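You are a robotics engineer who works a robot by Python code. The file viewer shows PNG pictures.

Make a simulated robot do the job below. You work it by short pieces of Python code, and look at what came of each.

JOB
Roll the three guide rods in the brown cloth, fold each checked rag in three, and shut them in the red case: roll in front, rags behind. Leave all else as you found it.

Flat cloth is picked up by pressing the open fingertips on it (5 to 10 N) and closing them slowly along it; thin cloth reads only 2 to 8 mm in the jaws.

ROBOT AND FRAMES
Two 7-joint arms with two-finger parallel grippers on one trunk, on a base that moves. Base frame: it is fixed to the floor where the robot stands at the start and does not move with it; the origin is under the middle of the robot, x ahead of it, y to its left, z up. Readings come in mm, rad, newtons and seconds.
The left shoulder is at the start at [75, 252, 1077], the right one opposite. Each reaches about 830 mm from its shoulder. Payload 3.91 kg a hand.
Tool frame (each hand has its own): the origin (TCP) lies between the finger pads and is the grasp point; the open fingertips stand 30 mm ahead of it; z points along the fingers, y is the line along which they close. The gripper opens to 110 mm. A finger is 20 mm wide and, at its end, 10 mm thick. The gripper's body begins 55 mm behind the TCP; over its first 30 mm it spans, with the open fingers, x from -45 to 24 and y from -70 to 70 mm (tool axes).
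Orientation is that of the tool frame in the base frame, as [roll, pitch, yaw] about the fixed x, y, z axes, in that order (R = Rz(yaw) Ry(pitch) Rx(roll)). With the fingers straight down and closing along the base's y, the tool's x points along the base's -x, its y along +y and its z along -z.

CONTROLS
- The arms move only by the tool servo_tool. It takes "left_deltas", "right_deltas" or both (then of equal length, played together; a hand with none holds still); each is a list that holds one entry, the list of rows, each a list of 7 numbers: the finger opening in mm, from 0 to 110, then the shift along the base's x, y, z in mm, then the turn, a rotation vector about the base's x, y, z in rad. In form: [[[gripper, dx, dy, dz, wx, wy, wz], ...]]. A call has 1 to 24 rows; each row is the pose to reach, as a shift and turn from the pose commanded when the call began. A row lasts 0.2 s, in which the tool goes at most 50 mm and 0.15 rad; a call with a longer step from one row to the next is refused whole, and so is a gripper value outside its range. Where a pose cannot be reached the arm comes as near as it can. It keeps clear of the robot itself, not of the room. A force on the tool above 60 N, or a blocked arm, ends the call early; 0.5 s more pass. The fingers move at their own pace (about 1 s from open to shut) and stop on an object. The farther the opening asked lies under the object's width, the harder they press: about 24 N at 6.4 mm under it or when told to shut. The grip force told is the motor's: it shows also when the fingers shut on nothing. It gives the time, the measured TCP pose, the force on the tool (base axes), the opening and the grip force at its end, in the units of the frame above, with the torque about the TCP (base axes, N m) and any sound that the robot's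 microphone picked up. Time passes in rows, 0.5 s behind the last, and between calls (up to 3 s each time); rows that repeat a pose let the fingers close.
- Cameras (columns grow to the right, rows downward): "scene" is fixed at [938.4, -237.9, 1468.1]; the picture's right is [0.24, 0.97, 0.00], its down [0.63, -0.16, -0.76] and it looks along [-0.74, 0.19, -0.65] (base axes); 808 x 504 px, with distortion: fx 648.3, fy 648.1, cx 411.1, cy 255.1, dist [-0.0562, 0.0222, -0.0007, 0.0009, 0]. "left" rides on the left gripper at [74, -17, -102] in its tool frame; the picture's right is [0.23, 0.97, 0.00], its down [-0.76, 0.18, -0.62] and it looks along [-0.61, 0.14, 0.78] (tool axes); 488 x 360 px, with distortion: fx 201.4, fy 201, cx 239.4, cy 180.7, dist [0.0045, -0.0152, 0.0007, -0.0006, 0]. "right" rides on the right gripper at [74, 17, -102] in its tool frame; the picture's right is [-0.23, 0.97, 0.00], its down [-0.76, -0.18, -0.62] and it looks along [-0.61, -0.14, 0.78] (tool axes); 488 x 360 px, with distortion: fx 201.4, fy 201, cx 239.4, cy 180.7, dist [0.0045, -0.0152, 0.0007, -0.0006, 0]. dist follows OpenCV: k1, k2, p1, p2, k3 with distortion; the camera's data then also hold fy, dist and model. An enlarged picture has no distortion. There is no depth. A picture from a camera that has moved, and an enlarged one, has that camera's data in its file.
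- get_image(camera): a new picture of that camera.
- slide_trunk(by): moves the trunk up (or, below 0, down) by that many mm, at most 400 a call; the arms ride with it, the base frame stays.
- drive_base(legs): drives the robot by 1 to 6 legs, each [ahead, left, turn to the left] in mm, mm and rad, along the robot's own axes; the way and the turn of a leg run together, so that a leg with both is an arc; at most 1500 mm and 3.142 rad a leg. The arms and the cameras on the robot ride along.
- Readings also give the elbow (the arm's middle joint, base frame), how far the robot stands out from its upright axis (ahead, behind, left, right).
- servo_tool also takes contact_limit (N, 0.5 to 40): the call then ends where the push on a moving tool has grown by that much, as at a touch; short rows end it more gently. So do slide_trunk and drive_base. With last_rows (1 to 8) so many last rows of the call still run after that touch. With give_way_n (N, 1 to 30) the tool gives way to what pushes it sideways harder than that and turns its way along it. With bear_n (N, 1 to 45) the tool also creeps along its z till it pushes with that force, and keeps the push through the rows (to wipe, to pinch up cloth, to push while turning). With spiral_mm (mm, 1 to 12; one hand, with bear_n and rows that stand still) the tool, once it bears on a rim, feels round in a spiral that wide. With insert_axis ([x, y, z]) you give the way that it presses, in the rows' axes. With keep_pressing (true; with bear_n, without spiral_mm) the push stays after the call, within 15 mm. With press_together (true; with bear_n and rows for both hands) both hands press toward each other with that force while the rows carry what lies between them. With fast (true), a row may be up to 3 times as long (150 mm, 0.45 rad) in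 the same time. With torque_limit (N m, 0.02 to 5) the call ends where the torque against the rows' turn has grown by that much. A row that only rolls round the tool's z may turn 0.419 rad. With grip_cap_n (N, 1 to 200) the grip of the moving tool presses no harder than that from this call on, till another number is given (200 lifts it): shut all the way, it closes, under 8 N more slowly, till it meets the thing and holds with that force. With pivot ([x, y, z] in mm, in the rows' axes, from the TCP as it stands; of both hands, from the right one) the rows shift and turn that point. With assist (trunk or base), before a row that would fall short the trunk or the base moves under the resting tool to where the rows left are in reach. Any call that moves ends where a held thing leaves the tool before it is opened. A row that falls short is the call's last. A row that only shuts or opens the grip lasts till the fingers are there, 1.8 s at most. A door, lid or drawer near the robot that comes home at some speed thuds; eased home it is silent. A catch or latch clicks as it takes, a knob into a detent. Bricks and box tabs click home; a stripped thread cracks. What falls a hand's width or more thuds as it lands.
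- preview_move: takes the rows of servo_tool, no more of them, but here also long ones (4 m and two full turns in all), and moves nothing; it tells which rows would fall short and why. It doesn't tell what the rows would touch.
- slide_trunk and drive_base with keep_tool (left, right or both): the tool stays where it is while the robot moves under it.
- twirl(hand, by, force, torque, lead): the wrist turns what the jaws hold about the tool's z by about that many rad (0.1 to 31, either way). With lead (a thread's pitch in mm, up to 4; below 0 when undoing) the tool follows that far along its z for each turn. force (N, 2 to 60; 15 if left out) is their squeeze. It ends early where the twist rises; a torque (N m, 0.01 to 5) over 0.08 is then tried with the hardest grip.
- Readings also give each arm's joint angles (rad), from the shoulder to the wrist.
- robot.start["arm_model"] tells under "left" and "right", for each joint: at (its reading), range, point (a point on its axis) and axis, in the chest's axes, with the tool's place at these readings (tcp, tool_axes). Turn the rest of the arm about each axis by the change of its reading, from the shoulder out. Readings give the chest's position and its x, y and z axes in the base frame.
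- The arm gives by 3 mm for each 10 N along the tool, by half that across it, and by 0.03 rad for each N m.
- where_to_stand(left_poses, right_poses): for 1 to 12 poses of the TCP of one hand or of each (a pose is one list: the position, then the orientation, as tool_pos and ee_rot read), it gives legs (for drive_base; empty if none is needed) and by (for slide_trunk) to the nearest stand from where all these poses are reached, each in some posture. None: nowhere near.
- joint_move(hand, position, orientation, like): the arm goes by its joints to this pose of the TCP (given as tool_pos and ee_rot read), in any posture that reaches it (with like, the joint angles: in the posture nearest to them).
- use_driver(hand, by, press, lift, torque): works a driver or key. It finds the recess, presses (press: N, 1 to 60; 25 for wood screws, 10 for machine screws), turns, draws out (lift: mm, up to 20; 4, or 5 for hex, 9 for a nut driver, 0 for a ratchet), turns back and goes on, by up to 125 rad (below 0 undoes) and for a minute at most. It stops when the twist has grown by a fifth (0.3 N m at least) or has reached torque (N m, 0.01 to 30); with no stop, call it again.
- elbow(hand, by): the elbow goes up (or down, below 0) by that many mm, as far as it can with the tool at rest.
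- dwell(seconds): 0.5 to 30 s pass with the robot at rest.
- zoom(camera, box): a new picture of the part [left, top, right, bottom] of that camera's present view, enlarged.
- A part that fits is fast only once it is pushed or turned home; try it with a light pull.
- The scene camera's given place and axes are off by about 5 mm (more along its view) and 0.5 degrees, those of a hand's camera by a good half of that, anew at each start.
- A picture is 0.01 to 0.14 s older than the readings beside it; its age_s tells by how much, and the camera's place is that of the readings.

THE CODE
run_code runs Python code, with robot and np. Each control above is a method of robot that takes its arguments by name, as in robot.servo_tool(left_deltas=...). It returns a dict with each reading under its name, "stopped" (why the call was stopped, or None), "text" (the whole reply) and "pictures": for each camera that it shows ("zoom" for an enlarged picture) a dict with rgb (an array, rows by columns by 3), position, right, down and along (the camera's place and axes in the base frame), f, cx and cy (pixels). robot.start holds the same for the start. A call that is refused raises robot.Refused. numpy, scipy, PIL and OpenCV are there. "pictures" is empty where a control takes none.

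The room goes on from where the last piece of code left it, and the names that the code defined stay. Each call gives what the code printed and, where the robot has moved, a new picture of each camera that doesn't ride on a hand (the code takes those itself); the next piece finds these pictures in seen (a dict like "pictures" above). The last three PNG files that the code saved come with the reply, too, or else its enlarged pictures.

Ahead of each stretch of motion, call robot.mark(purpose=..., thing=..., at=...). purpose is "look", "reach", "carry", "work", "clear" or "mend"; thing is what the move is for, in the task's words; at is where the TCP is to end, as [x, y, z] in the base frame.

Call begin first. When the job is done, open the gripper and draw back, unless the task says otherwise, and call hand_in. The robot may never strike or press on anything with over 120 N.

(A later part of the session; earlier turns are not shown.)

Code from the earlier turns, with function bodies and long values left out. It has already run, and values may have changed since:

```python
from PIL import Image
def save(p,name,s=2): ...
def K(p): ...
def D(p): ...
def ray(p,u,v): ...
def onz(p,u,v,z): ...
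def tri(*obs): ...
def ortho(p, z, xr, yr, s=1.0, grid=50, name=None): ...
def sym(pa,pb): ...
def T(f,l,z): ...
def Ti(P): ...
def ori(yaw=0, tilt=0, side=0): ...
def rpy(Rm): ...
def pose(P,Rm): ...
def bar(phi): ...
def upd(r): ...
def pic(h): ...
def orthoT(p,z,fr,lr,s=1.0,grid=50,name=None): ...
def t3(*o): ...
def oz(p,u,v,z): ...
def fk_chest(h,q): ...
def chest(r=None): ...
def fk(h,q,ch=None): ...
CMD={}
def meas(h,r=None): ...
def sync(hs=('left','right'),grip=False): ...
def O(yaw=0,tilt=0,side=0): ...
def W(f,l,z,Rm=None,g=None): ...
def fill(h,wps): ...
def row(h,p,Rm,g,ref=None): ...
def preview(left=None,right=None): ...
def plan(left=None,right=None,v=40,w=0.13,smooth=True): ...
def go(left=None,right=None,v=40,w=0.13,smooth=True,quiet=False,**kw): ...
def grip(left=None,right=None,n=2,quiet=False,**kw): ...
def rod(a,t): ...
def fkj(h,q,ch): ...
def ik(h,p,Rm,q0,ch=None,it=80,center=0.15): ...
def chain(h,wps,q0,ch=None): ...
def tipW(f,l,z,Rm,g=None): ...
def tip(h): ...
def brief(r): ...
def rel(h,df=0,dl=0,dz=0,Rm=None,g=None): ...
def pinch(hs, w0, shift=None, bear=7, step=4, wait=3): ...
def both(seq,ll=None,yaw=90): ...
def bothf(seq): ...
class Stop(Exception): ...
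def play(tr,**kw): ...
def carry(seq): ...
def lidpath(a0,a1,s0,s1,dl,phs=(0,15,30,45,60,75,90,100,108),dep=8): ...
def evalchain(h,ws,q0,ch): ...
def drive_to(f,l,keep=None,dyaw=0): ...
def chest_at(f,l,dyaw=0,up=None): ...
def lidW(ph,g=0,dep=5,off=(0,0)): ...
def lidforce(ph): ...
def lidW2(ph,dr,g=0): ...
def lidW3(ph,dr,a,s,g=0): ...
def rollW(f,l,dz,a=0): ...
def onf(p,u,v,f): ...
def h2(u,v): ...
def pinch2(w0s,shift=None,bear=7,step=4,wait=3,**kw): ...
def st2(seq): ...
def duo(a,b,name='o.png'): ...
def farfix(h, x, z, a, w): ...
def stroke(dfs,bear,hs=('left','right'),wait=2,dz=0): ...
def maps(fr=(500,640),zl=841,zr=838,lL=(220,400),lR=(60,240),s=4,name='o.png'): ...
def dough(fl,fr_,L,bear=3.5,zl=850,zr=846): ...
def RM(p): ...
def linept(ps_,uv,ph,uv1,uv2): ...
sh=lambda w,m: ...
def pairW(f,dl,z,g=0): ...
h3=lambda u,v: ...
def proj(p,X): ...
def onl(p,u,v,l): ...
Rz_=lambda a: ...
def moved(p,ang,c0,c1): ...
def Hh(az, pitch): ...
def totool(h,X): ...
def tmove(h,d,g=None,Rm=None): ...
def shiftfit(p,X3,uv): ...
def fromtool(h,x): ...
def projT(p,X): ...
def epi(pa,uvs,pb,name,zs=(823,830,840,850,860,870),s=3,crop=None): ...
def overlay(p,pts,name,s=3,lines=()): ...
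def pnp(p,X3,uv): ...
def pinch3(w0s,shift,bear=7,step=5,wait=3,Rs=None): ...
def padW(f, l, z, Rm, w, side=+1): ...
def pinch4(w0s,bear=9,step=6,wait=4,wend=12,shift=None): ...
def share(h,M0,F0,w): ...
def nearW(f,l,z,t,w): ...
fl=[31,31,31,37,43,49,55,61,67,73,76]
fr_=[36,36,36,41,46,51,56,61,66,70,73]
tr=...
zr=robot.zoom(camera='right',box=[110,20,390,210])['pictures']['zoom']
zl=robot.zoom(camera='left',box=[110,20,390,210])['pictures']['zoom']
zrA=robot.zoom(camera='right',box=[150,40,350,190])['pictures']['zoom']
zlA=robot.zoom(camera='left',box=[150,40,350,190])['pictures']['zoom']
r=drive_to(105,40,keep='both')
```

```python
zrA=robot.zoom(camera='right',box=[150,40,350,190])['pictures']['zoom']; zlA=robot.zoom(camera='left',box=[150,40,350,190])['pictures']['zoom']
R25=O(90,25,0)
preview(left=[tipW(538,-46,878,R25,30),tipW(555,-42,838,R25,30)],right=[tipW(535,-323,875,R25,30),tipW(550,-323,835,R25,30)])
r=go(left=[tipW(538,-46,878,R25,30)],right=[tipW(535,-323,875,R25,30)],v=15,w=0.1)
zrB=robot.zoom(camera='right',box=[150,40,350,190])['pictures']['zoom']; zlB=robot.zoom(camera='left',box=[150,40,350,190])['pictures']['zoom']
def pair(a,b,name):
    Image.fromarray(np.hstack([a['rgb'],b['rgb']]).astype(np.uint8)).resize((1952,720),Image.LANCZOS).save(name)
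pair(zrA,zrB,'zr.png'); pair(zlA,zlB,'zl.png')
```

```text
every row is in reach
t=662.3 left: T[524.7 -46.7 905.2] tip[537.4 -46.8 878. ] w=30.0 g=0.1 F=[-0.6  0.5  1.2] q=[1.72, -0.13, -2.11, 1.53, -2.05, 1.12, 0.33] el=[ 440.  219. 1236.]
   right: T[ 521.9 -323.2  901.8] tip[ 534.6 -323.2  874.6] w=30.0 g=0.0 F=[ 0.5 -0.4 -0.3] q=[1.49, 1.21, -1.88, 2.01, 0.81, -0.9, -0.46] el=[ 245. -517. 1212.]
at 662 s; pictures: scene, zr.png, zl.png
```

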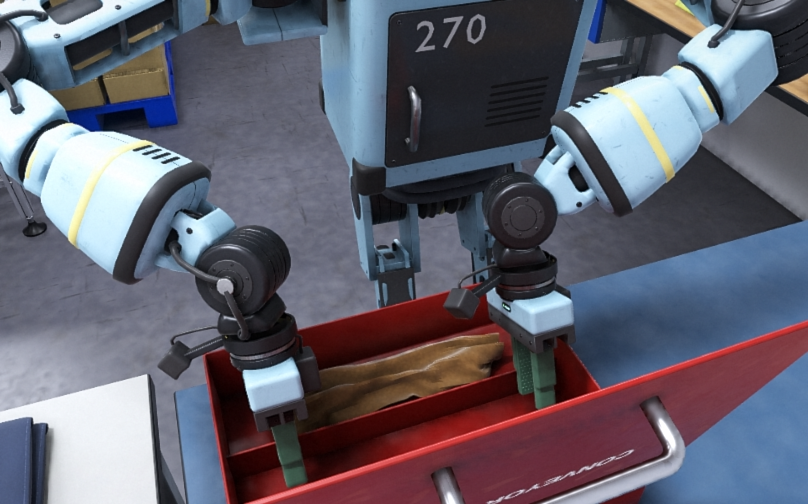

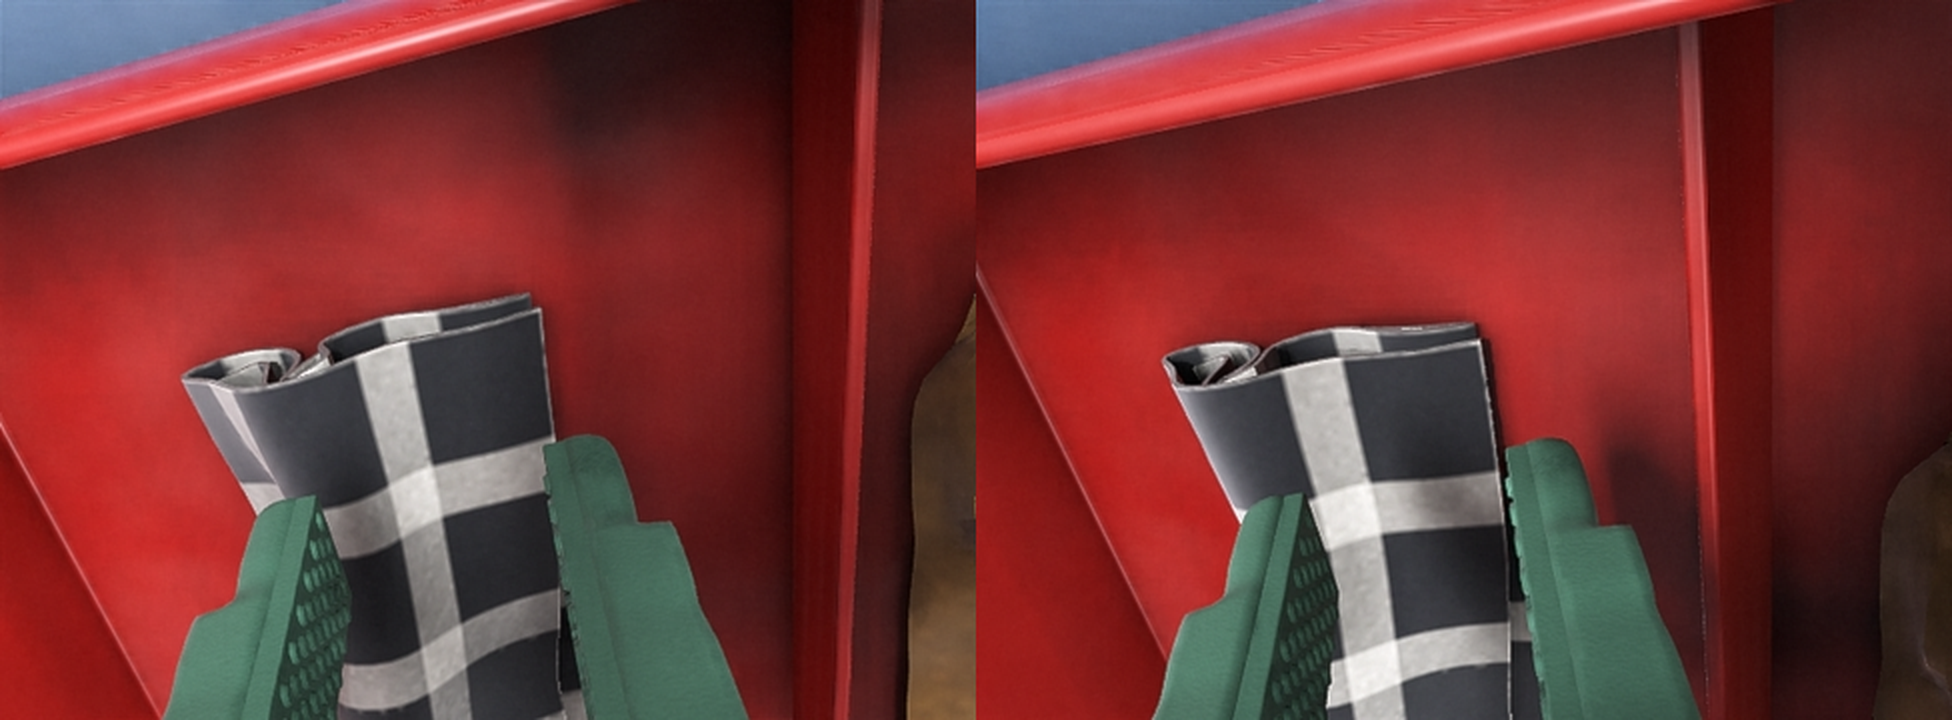

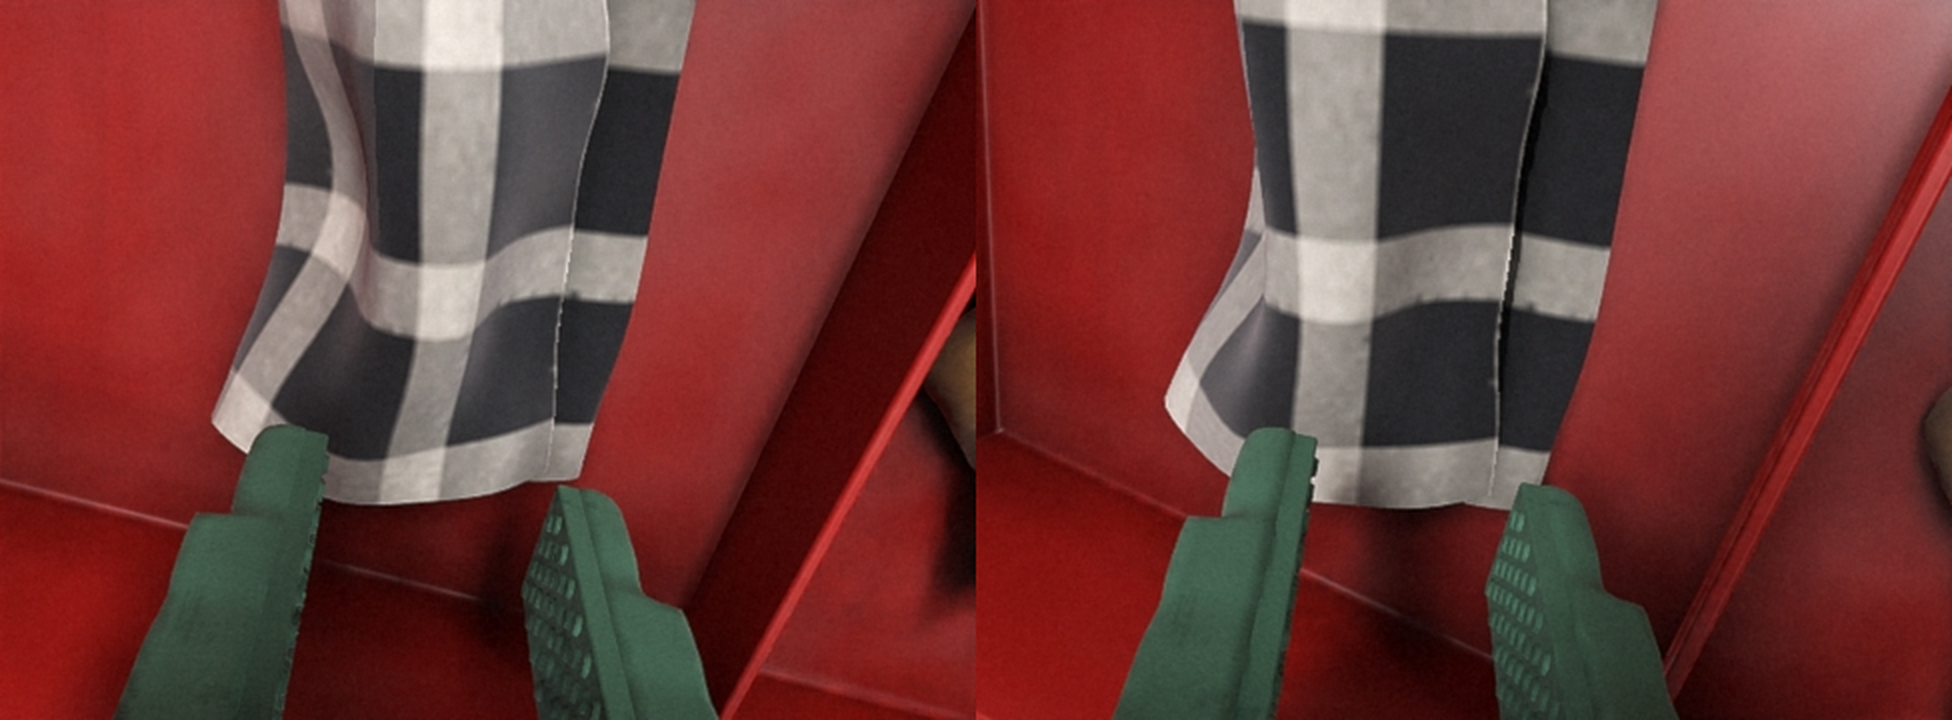

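```python
import linecache
for nm,A,B,a,b in [('r corner',zrA,zrB,(541,308),(504,340)),('r fold1',zrA,zrB,(528,294),(499,324)),('r edge',zrA,zrB,(553,436),(521,472)),('l edge',zlA,zlB,(553,419),(522,441)),('l corner',zlA,zlB,(547,478),(514,497)),('l 2nd',zlA,zlB,(574,227),(536,224)),('l fold1',zlA,zlB,(590,425),(574,455))]:
    print(nm,t3((A,*h2(*a)),(B,*h2(*b))))
pl,pr=pic('left'),pic('right')
pair(pl,pr,'a.png')
pair(zrA,zrB,'b.png'); pair(zlA,zlB,'c.png')
```

```text
r corner (array([ 538.4, -333.4,  830.4]), [0.6, 0.6])
r fold1 (array([ 540.7, -335.1,  826.3]), [0.4, 0.4])
r edge (array([ 540.3, -306.3,  830. ]), [0.5, 0.5])
l edge (array([537.8, -47.3, 838.6]), [0.3, 0.3])
l corner (array([535.5, -36.3, 840.6]), [0.4, 0.4])
l 2nd (array([545.4, -84.4, 842.6]), [0.1, 0.1])
l fold1 (array([528.9, -45.3, 830.8]), [0.2, 0.2])
at 662 s; pictures: a.png, b.png, c.png
```

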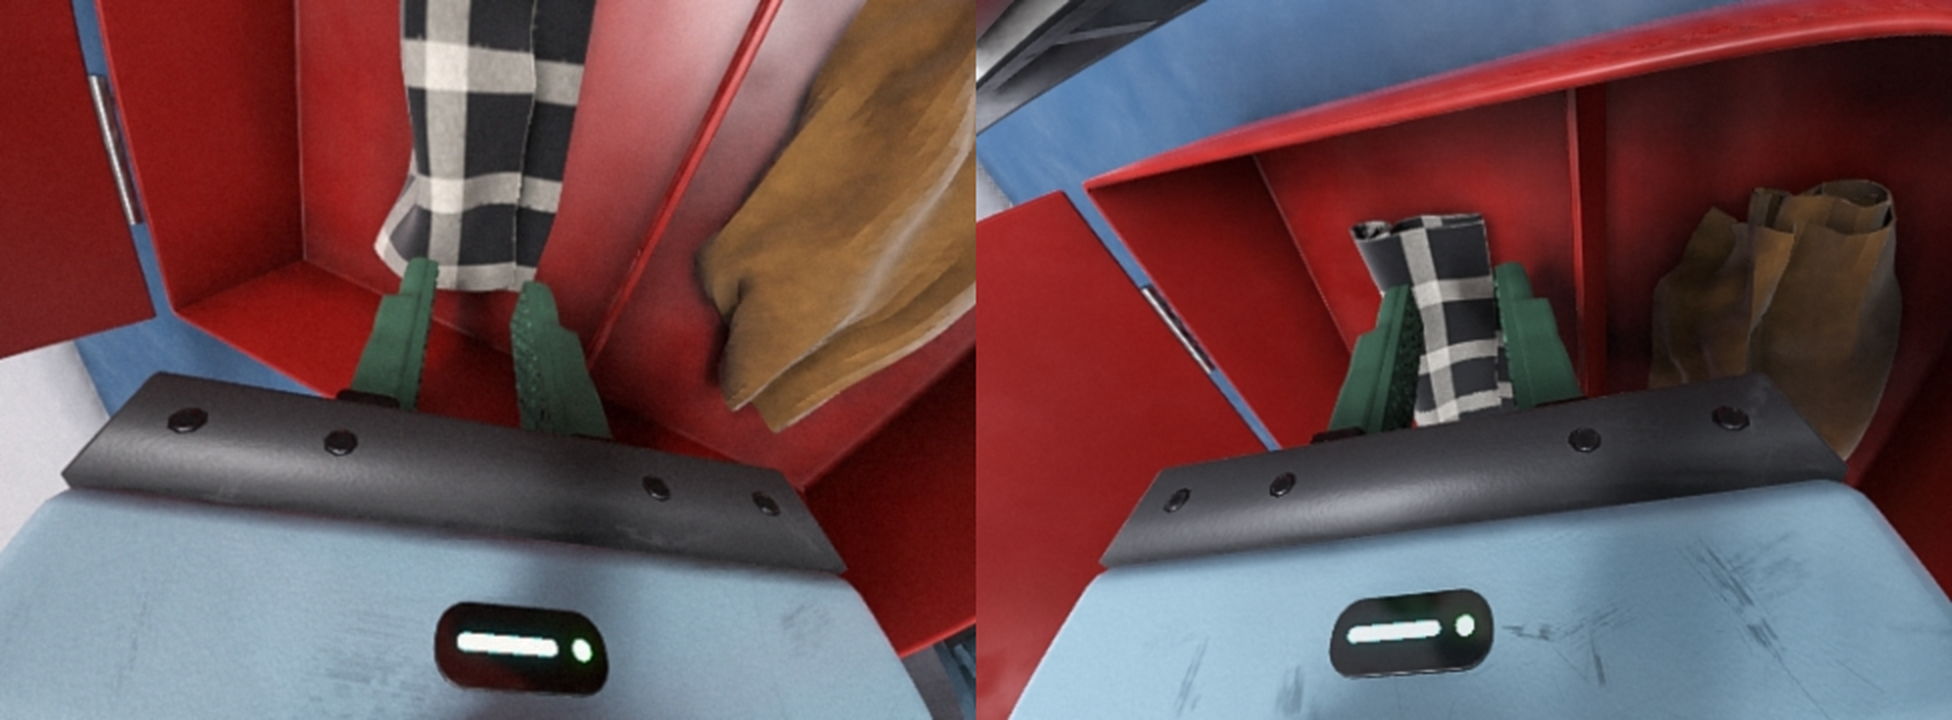

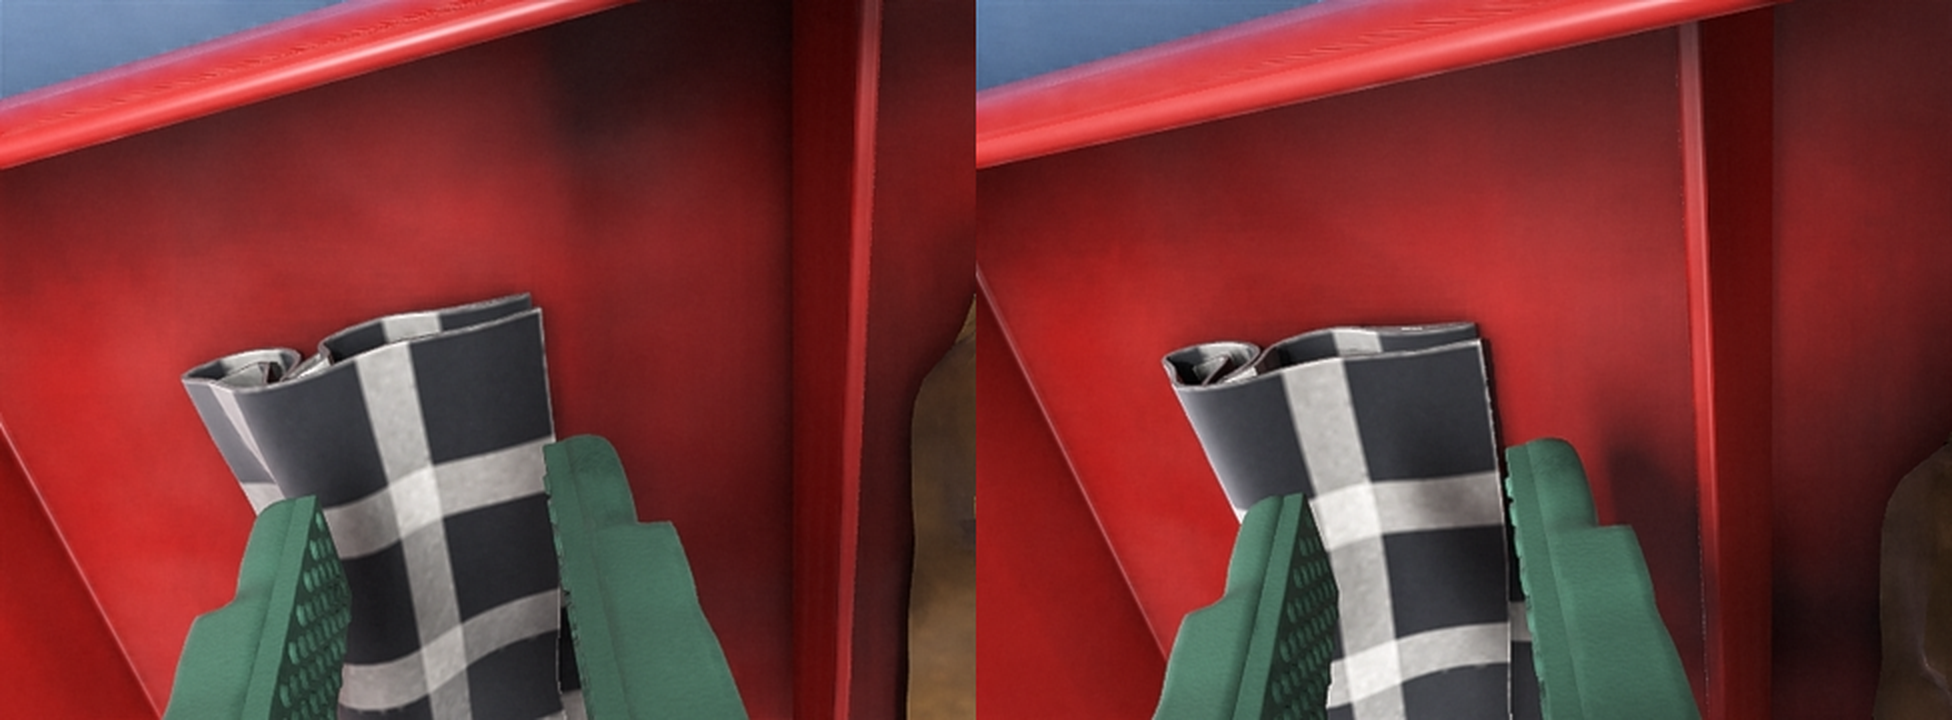

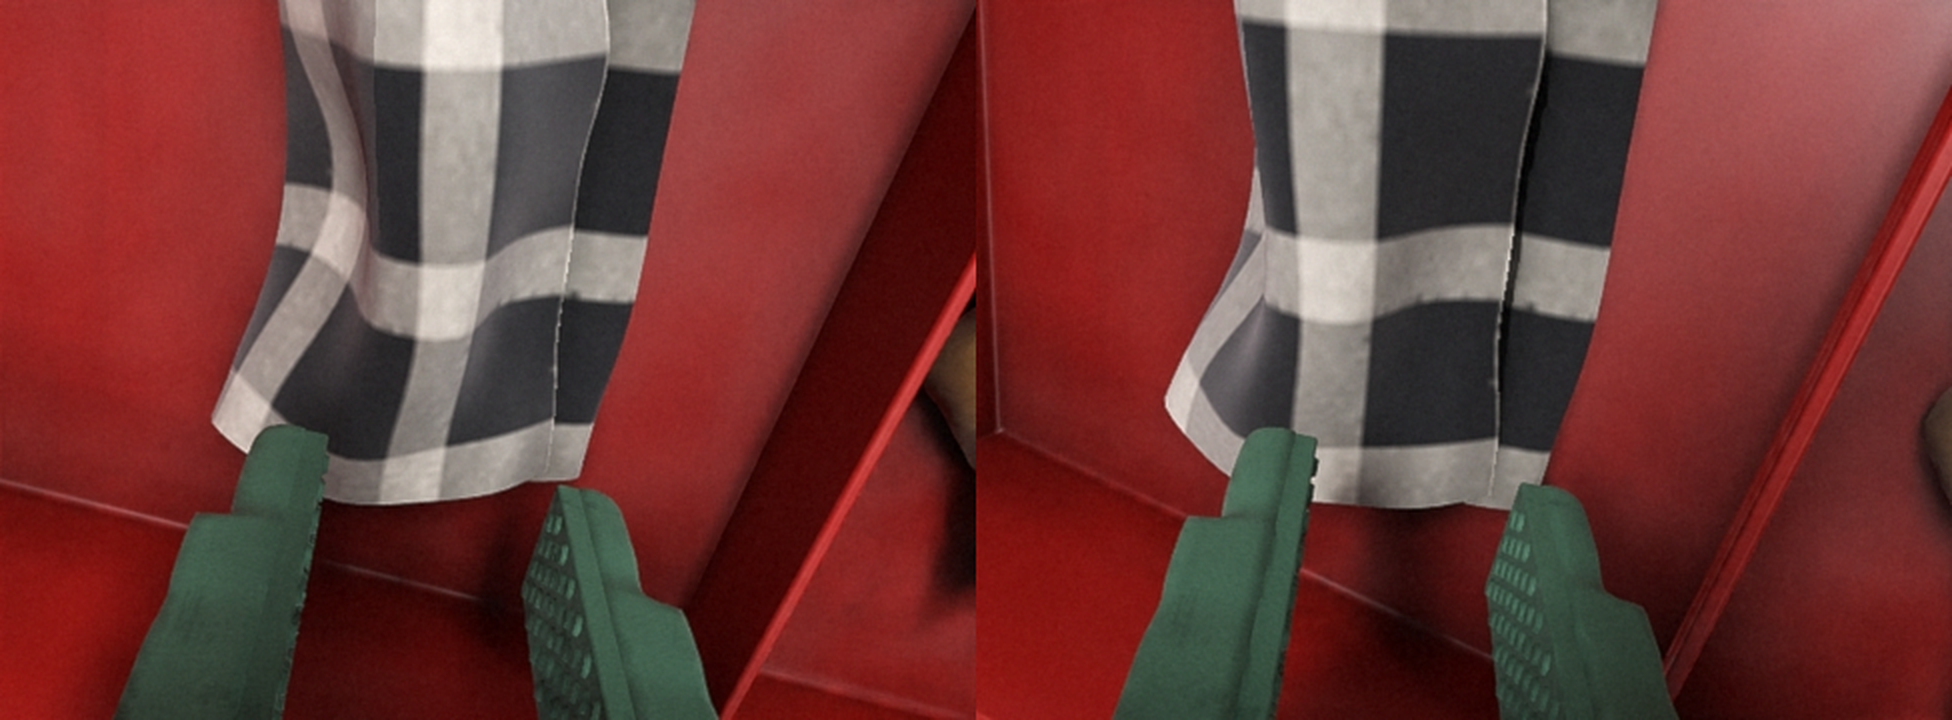

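```python
ks=sorted([k for k in linecache.cache if k.startswith('code')],key=lambda s:int(s[4:]))
zr=robot.zoom(camera='right',box=[150,40,350,220])['pictures']['zoom']; zl=robot.zoom(camera='left',box=[150,0,350,180])['pictures']['zoom']
a=orthoT(pr,828.5,(490,670),(-390,-230),5,grid=10); b=orthoT(pl,832,(490,670),(-170,10),5,grid=10)
Image.fromarray(np.hstack([b,a])).save('o.png')
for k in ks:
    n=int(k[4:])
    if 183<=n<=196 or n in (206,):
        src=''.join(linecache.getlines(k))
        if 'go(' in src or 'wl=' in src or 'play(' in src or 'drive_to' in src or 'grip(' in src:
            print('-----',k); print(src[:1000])
```

```text
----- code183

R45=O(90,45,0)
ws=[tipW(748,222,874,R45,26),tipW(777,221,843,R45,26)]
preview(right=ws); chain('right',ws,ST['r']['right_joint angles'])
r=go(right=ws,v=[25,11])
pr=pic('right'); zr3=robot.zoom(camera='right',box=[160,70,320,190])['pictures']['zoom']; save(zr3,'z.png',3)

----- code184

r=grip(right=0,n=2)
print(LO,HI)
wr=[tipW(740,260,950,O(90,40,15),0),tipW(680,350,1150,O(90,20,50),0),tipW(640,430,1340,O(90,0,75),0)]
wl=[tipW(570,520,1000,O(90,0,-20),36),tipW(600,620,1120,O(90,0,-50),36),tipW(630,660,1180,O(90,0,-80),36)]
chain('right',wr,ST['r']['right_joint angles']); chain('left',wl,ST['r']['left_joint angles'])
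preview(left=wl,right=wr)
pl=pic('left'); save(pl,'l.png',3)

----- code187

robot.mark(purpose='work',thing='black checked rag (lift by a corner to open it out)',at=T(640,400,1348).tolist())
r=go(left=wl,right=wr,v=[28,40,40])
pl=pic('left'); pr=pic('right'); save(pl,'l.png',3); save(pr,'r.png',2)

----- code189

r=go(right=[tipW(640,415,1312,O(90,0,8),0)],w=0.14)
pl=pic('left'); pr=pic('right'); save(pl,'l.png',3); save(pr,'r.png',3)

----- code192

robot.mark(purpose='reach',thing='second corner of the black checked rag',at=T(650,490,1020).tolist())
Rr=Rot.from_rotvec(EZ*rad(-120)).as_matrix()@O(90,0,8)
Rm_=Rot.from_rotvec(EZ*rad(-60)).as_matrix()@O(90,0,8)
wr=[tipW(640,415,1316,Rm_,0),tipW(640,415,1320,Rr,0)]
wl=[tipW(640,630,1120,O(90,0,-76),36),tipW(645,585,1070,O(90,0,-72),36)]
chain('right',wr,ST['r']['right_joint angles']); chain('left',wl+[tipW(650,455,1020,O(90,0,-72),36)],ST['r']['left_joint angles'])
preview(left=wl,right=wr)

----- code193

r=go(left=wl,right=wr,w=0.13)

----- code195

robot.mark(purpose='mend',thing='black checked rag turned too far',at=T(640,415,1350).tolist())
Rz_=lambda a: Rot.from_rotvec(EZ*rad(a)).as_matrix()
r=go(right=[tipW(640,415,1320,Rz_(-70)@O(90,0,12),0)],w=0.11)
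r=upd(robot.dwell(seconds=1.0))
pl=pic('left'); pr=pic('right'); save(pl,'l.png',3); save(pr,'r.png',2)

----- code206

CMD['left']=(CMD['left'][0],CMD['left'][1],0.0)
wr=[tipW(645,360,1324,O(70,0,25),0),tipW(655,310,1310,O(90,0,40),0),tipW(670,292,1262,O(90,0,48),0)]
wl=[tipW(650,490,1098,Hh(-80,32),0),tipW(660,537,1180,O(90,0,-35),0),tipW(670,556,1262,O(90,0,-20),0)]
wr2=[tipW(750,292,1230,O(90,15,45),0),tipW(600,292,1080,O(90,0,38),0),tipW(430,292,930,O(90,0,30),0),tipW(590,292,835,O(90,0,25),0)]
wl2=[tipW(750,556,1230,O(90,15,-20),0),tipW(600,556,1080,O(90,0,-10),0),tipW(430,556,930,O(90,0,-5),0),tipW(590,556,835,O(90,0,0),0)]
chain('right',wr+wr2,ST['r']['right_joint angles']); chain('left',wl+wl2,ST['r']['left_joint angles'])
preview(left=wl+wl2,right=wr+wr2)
at 662 s; pictures: o.png
```

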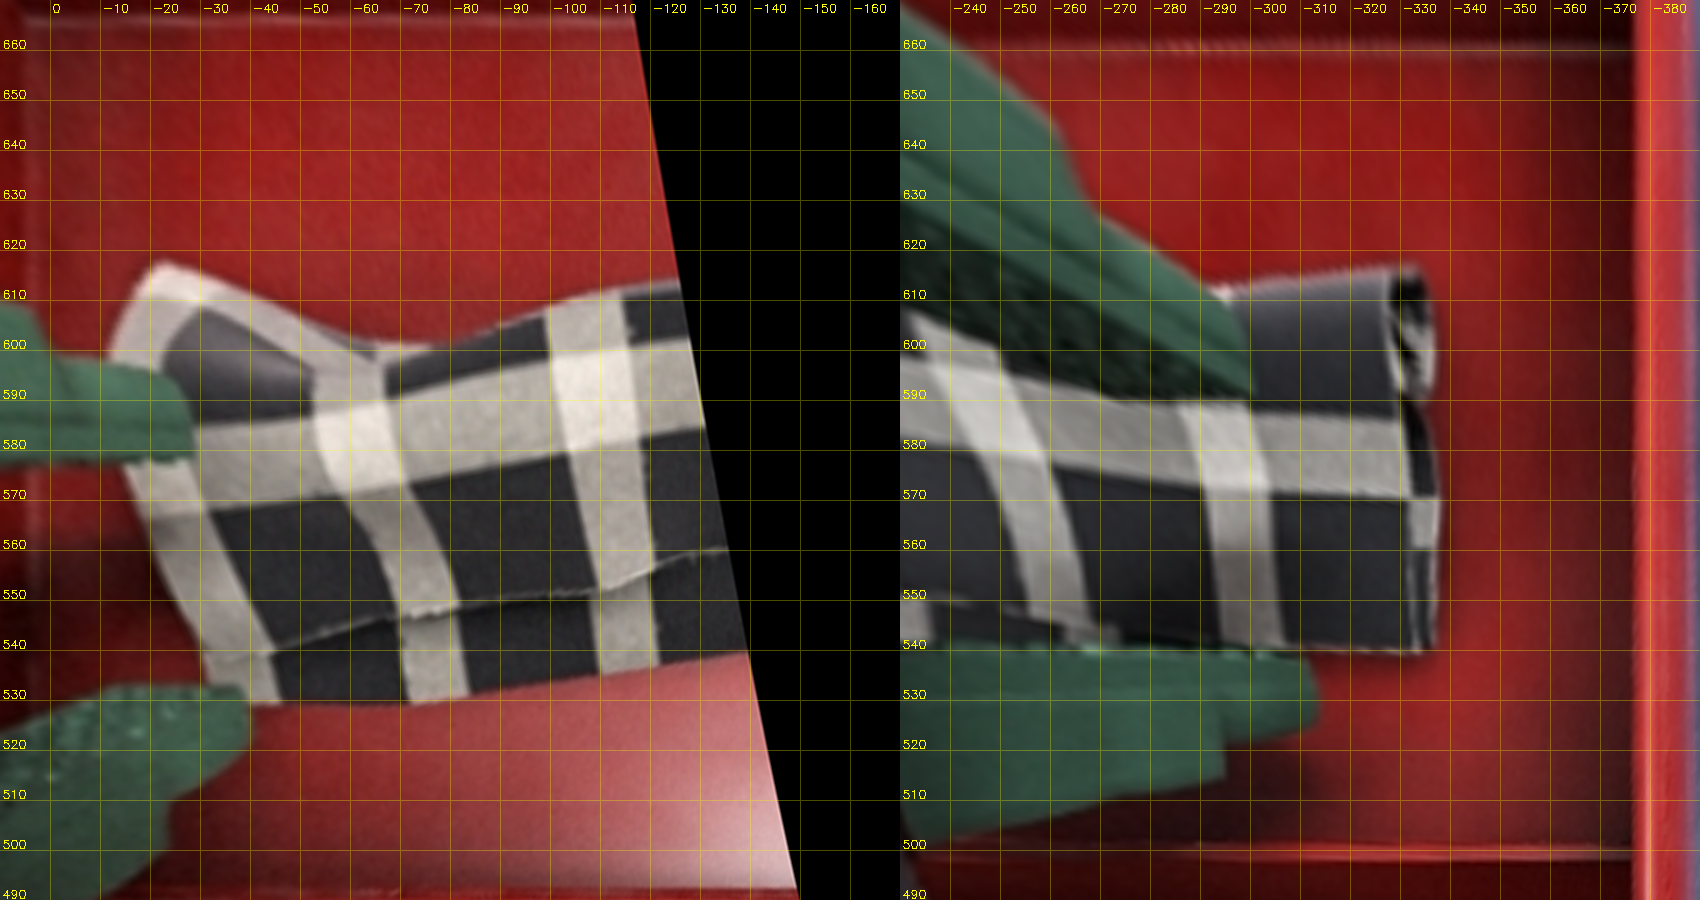

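```python
robot.mark(purpose='mend',thing='pleat in the black rag (take it by its near edge)',at=T(545,-55,861).tolist())
RLq,RRq=O(90,4.3,0),O(90,3.8,0)
wl=[padW(567,-53,858,O(90,10,0),47),padW(570,-55,843,RLq,47)]
wr=[padW(577,-314,856,O(90,10,0),46),padW(581,-312,842,RRq,46)]
r=go(left=wl,right=wr,v=[14,9],w=0.09)
M0={h:Ti(r[h+'_moment'])[1] for h in ('left','right')}; F0={h:Ti(r[h+'_contact_force']) for h in ('left','right')}
print(M0,F0)
zr=robot.zoom(camera='right',box=[150,40,350,190])['pictures']['zoom']; zl=robot.zoom(camera='left',box=[150,40,350,190])['pictures']['zoom']
pair(zl,zr,'d.png')
```

```text
t=663.7 left: T[544.4 -55.6 871.2] tip[546.6 -55.5 841.3] w=47.0 g=0.1 F=[-0.7  0.5  1.2] q=[1.56, -0.16, -1.99, 1.12, -1.64, 1.13, -0.22] el=[ 432.  208. 1187.]
   right: T[ 555.8 -312.5  870.7] tip[ 557.9 -312.5  840.8] w=46.2 g=0.2 F=[-0.1 -0.2  0.1] q=[1.54, 0.95, -1.91, 1.62, 1.37, -1.05, -0.82] el=[ 319. -469. 1204.]
{'left': np.float64(-0.08335393839166903), 'right': np.float64(-0.02092218351339007)} {'left': array([-0.65516294,  0.46985266,  1.2       ]), 'right': array([-0.12003361, -0.18865824,  0.1       ])}
at 664 s; pictures: scene, d.png
```

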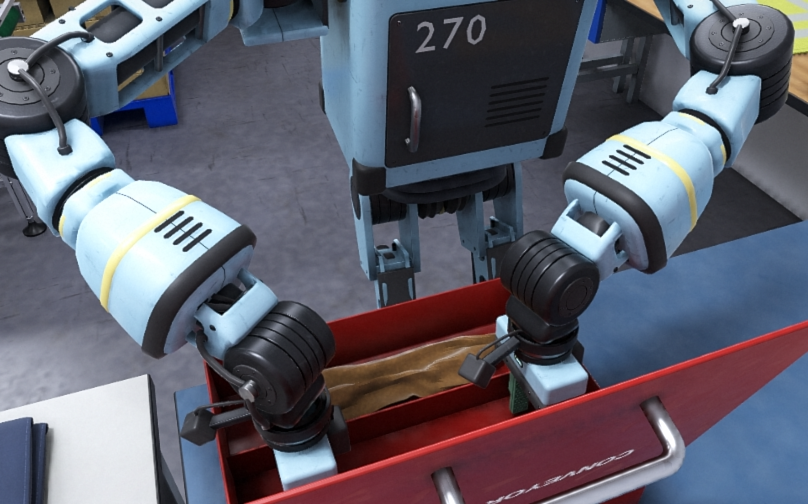

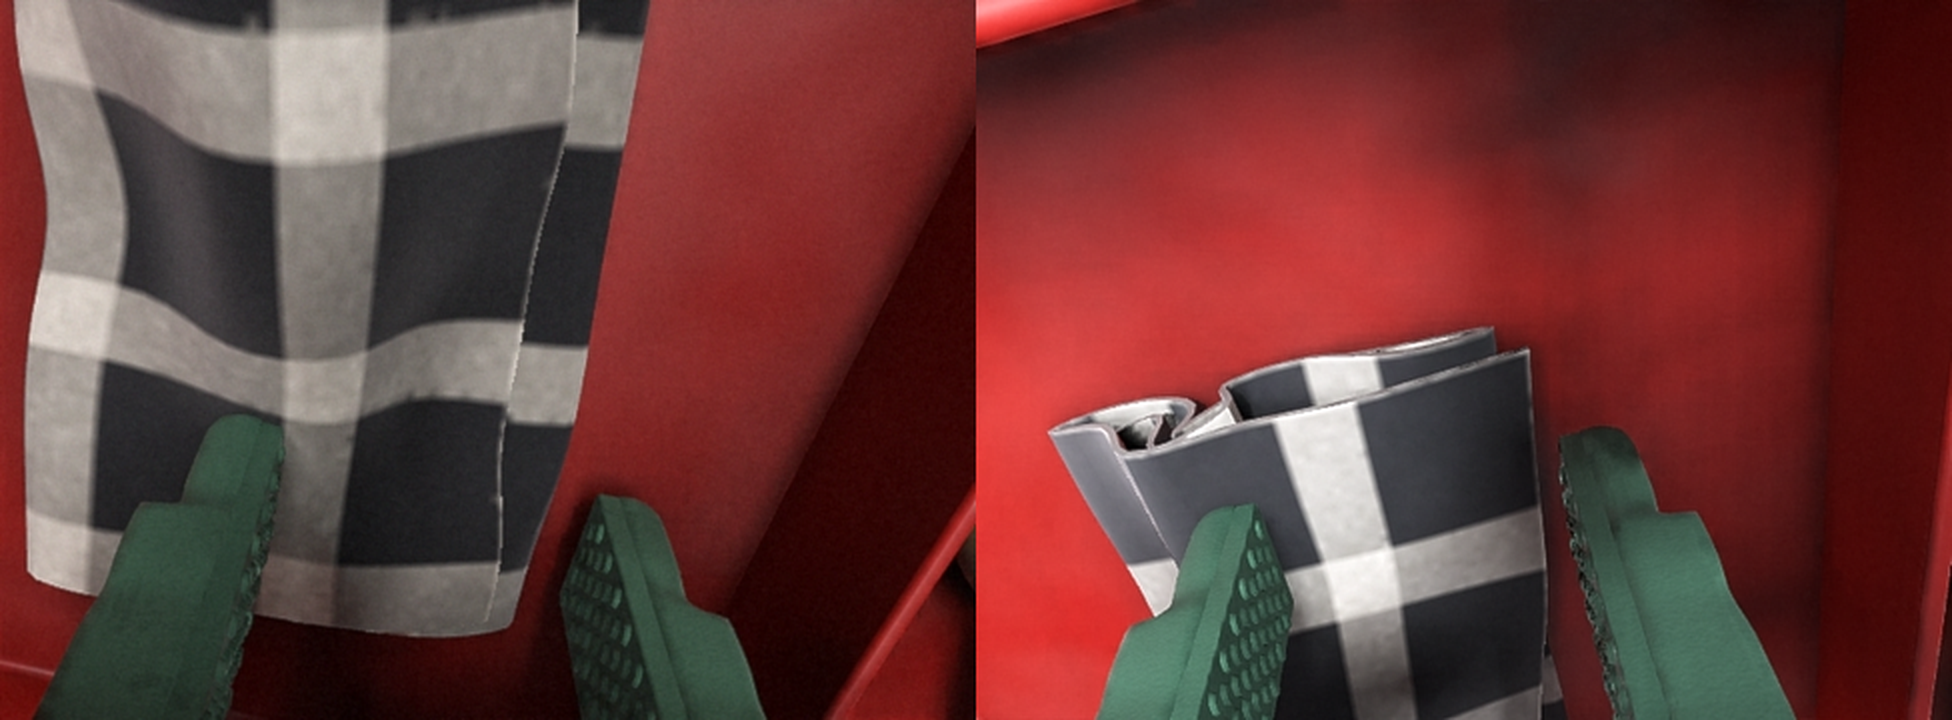

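```python
r=go(left=[padW(570,-55,834.5,RLq,47)],right=[padW(581,-312,831.5,RRq,49.5)],v=6,quiet=True)
r=play({h:[CMD[h]]*4 for h in ('left','right')},bear_n=8,keep_pressing=True); brief(r)
share('left',M0['left'],F0['left'],47); share('right',M0['right'],F0['right'],49.5)
zr=robot.zoom(camera='right',box=[150,40,350,190])['pictures']['zoom']; zl=robot.zoom(camera='left',box=[150,40,350,190])['pictures']['zoom']
pair(zl,zr,'d.png')
```

```text
t=665.8 left: T[543.6 -55.4 861.9] tip[546.  -55.3 832. ] w=46.7 g=0.1 F=[-1.7  1.3  7.6] q=[1.54, -0.16, -2.0, 1.1, -1.65, 1.12, -0.22] el=[ 429.  205. 1181.]
   right: T[ 554.3 -310.1  862.5] tip[ 556.7 -310.1  832.6] w=49.1 g=0.0 F=[-0.4  2.7  7.4] q=[1.52, 0.94, -1.91, 1.62, 1.35, -1.02, -0.82] el=[ 319. -468. 1200.]
left Fz 6.4 rf 21.3 far share 0.89
right Fz 7.3 rf 30.3 far share 1.03
at 666 s; pictures: scene, d.png
```

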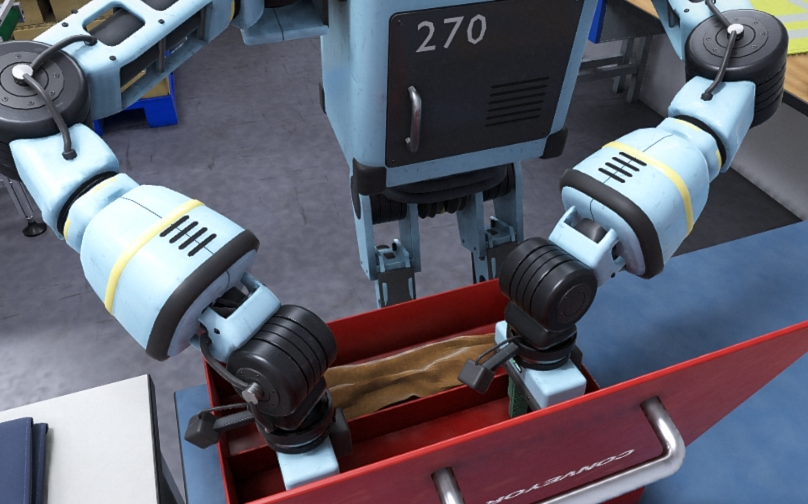

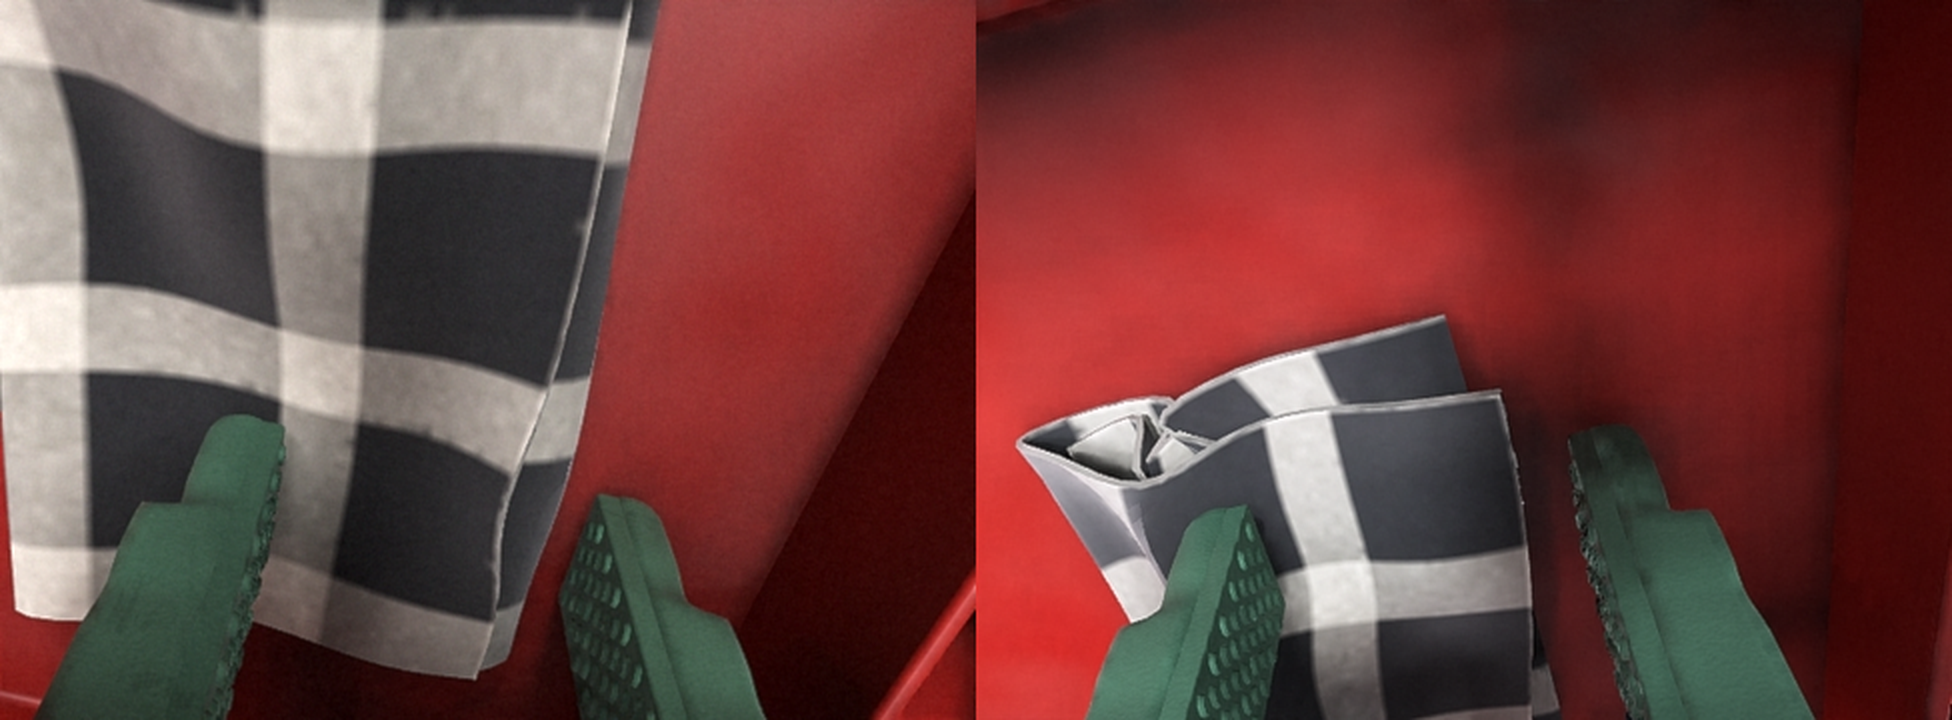

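```python
print('L edge',onl(zl,*h2(493,622),-47.3),' fold1',oz(zl,*h2(521,603),831.5))
print('R edge',onl(zr,*h2(551,547),-306.3),' corner',onl(zr,*h2(526,391),-331),' fold1 end',oz(zr,*h2(469,317),828))
zr2=robot.zoom(camera='right',box=[150,90,290,170])['pictures']['zoom']; save(zr2,'z.png',2)
```

```text
L edge [534.1 -47.3 844.6]  fold1 [528.7 -43.6 831.5]
R edge [ 539.1 -306.3  838.8]  corner [ 538.8 -331.   838. ]  fold1 end [ 545.6 -339.   828. ]
at 666 s; pictures: z.png
```

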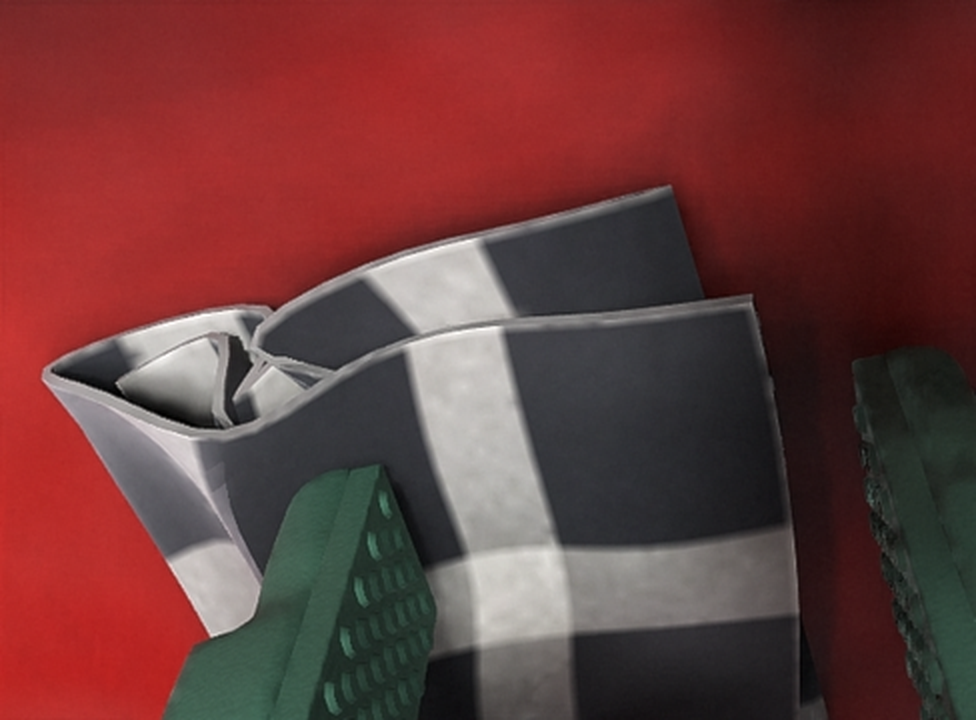

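```python
tr={'left':[nearW(522.5,-55.2,831.0,t,w) for t,w in [(3.8,46.7),(3.5,42),(3.3,37),(3.2,32),(3.2,27),(3.2,27)]],
    'right':[nearW(531.5,-310.5,831.0,t,w) for t,w in [(3.8,49),(3.6,44),(3.4,39),(3.2,34),(3.0,29),(3.0,29)]]}
r=play(tr,bear_n=6,keep_pressing=True); brief(r)
share('left',M0['left'],F0['left'],27); share('right',M0['right'],F0['right'],29)
zr=robot.zoom(camera='right',box=[150,40,350,190])['pictures']['zoom']; zl=robot.zoom(camera='left',box=[150,40,350,190])['pictures']['zoom']
pair(zl,zr,'d.png')
```

```text
t=667.1 left: T[536.5 -55.3 862.6] tip[538.3 -55.3 832.7] w=27.0 g=1.6 F=[1.7 0.1 6.7] q=[1.54, -0.15, -2.0, 1.13, -1.64, 1.12, -0.21] el=[ 431.  209. 1182.]
   right: T[ 546.  -312.8  857.7] tip[ 547.3 -312.9  827.7] w=26.7 g=1.1 F=[2.3 0.2 5. ] q=[1.52, 0.94, -1.91, 1.62, 1.36, -1.04, -0.82] el=[ 320. -469. 1198.]
left Fz 5.5 rf 22.0 far share 1.13
right Fz 4.9 rf 4.3 far share 0.62
at 667 s; pictures: scene, d.png
```

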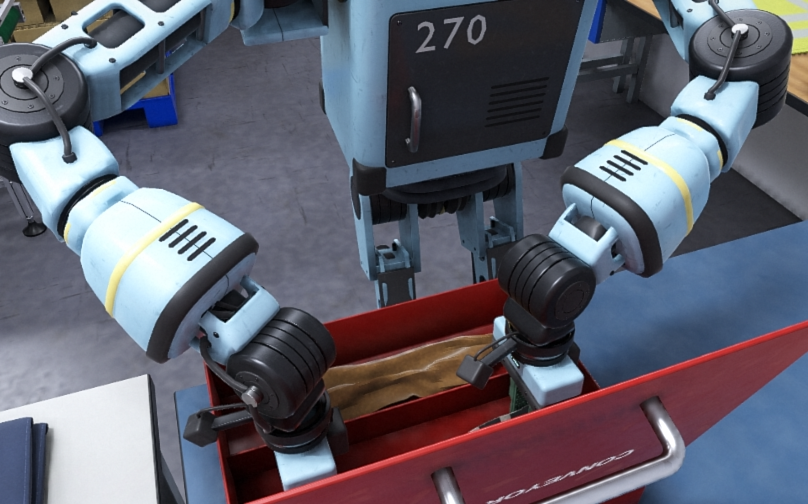

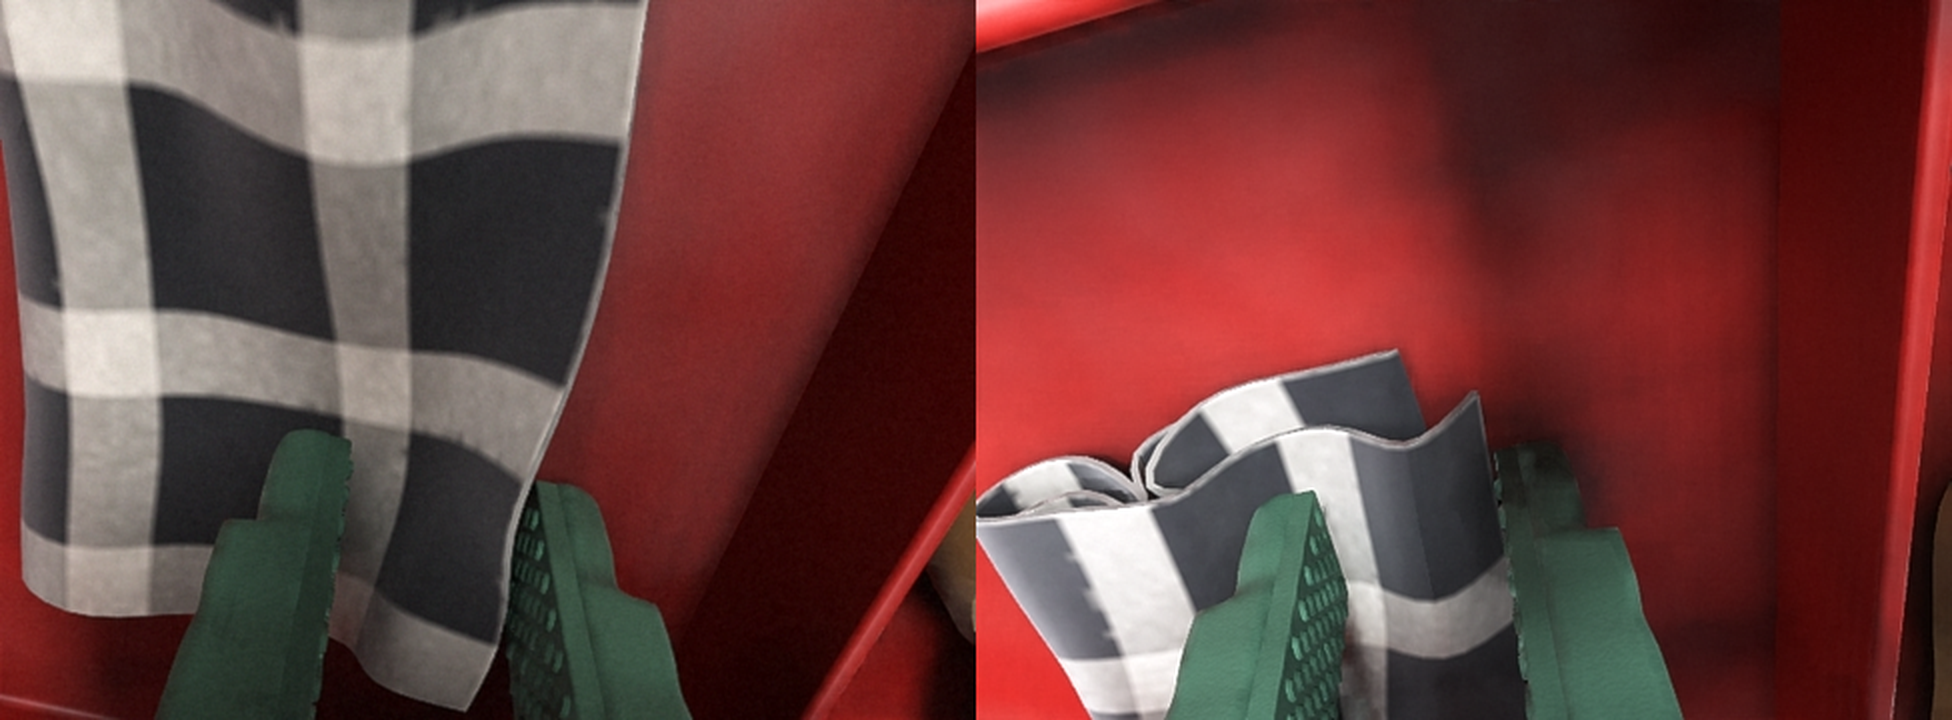

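```python
tr={'left':[nearW(523.5,-55.2,832.0,t,w) for t,w in [(3.2,22),(3.2,17),(3.2,12),(3.2,12)]],
    'right':[nearW(532.5,-312.5,827.0,t,w) for t,w in [(3.0,22),(3.0,17),(3.0,12),(3.0,12)]]}
r=play(tr,bear_n=5); 
pL=meas('left')[0]; pR=meas('right')[0]
r=play({'left':[(pL+T(-3,0,1.5),O(90,3,0),0.0)]*3,'right':[(pR+T(-3,0,1.5),O(90,3,0),0.0)]*3}); brief(r)
zr=robot.zoom(camera='right',box=[150,40,350,190])['pictures']['zoom']; zl=robot.zoom(camera='left',box=[150,40,350,190])['pictures']['zoom']
pair(zl,zr,'d.png')
```

```text
t=669.6 left: T[523.6 -55.2 863. ] tip[524.8 -55.3 833. ] w=3.5 g=7.8 F=[-1.3  0.9  5.2] q=[1.55, -0.14, -2.0, 1.18, -1.64, 1.13, -0.18] el=[ 432.  213. 1183.]
   right: T[ 532.3 -312.4  857.6] tip[ 533.7 -312.4  827.6] w=3.0 g=2.4 F=[0.9 0.4 1.4] q=[1.51, 0.98, -1.91, 1.68, 1.34, -1.04, -0.78] el=[ 311. -477. 1199.]
at 670 s; pictures: scene, d.png
```

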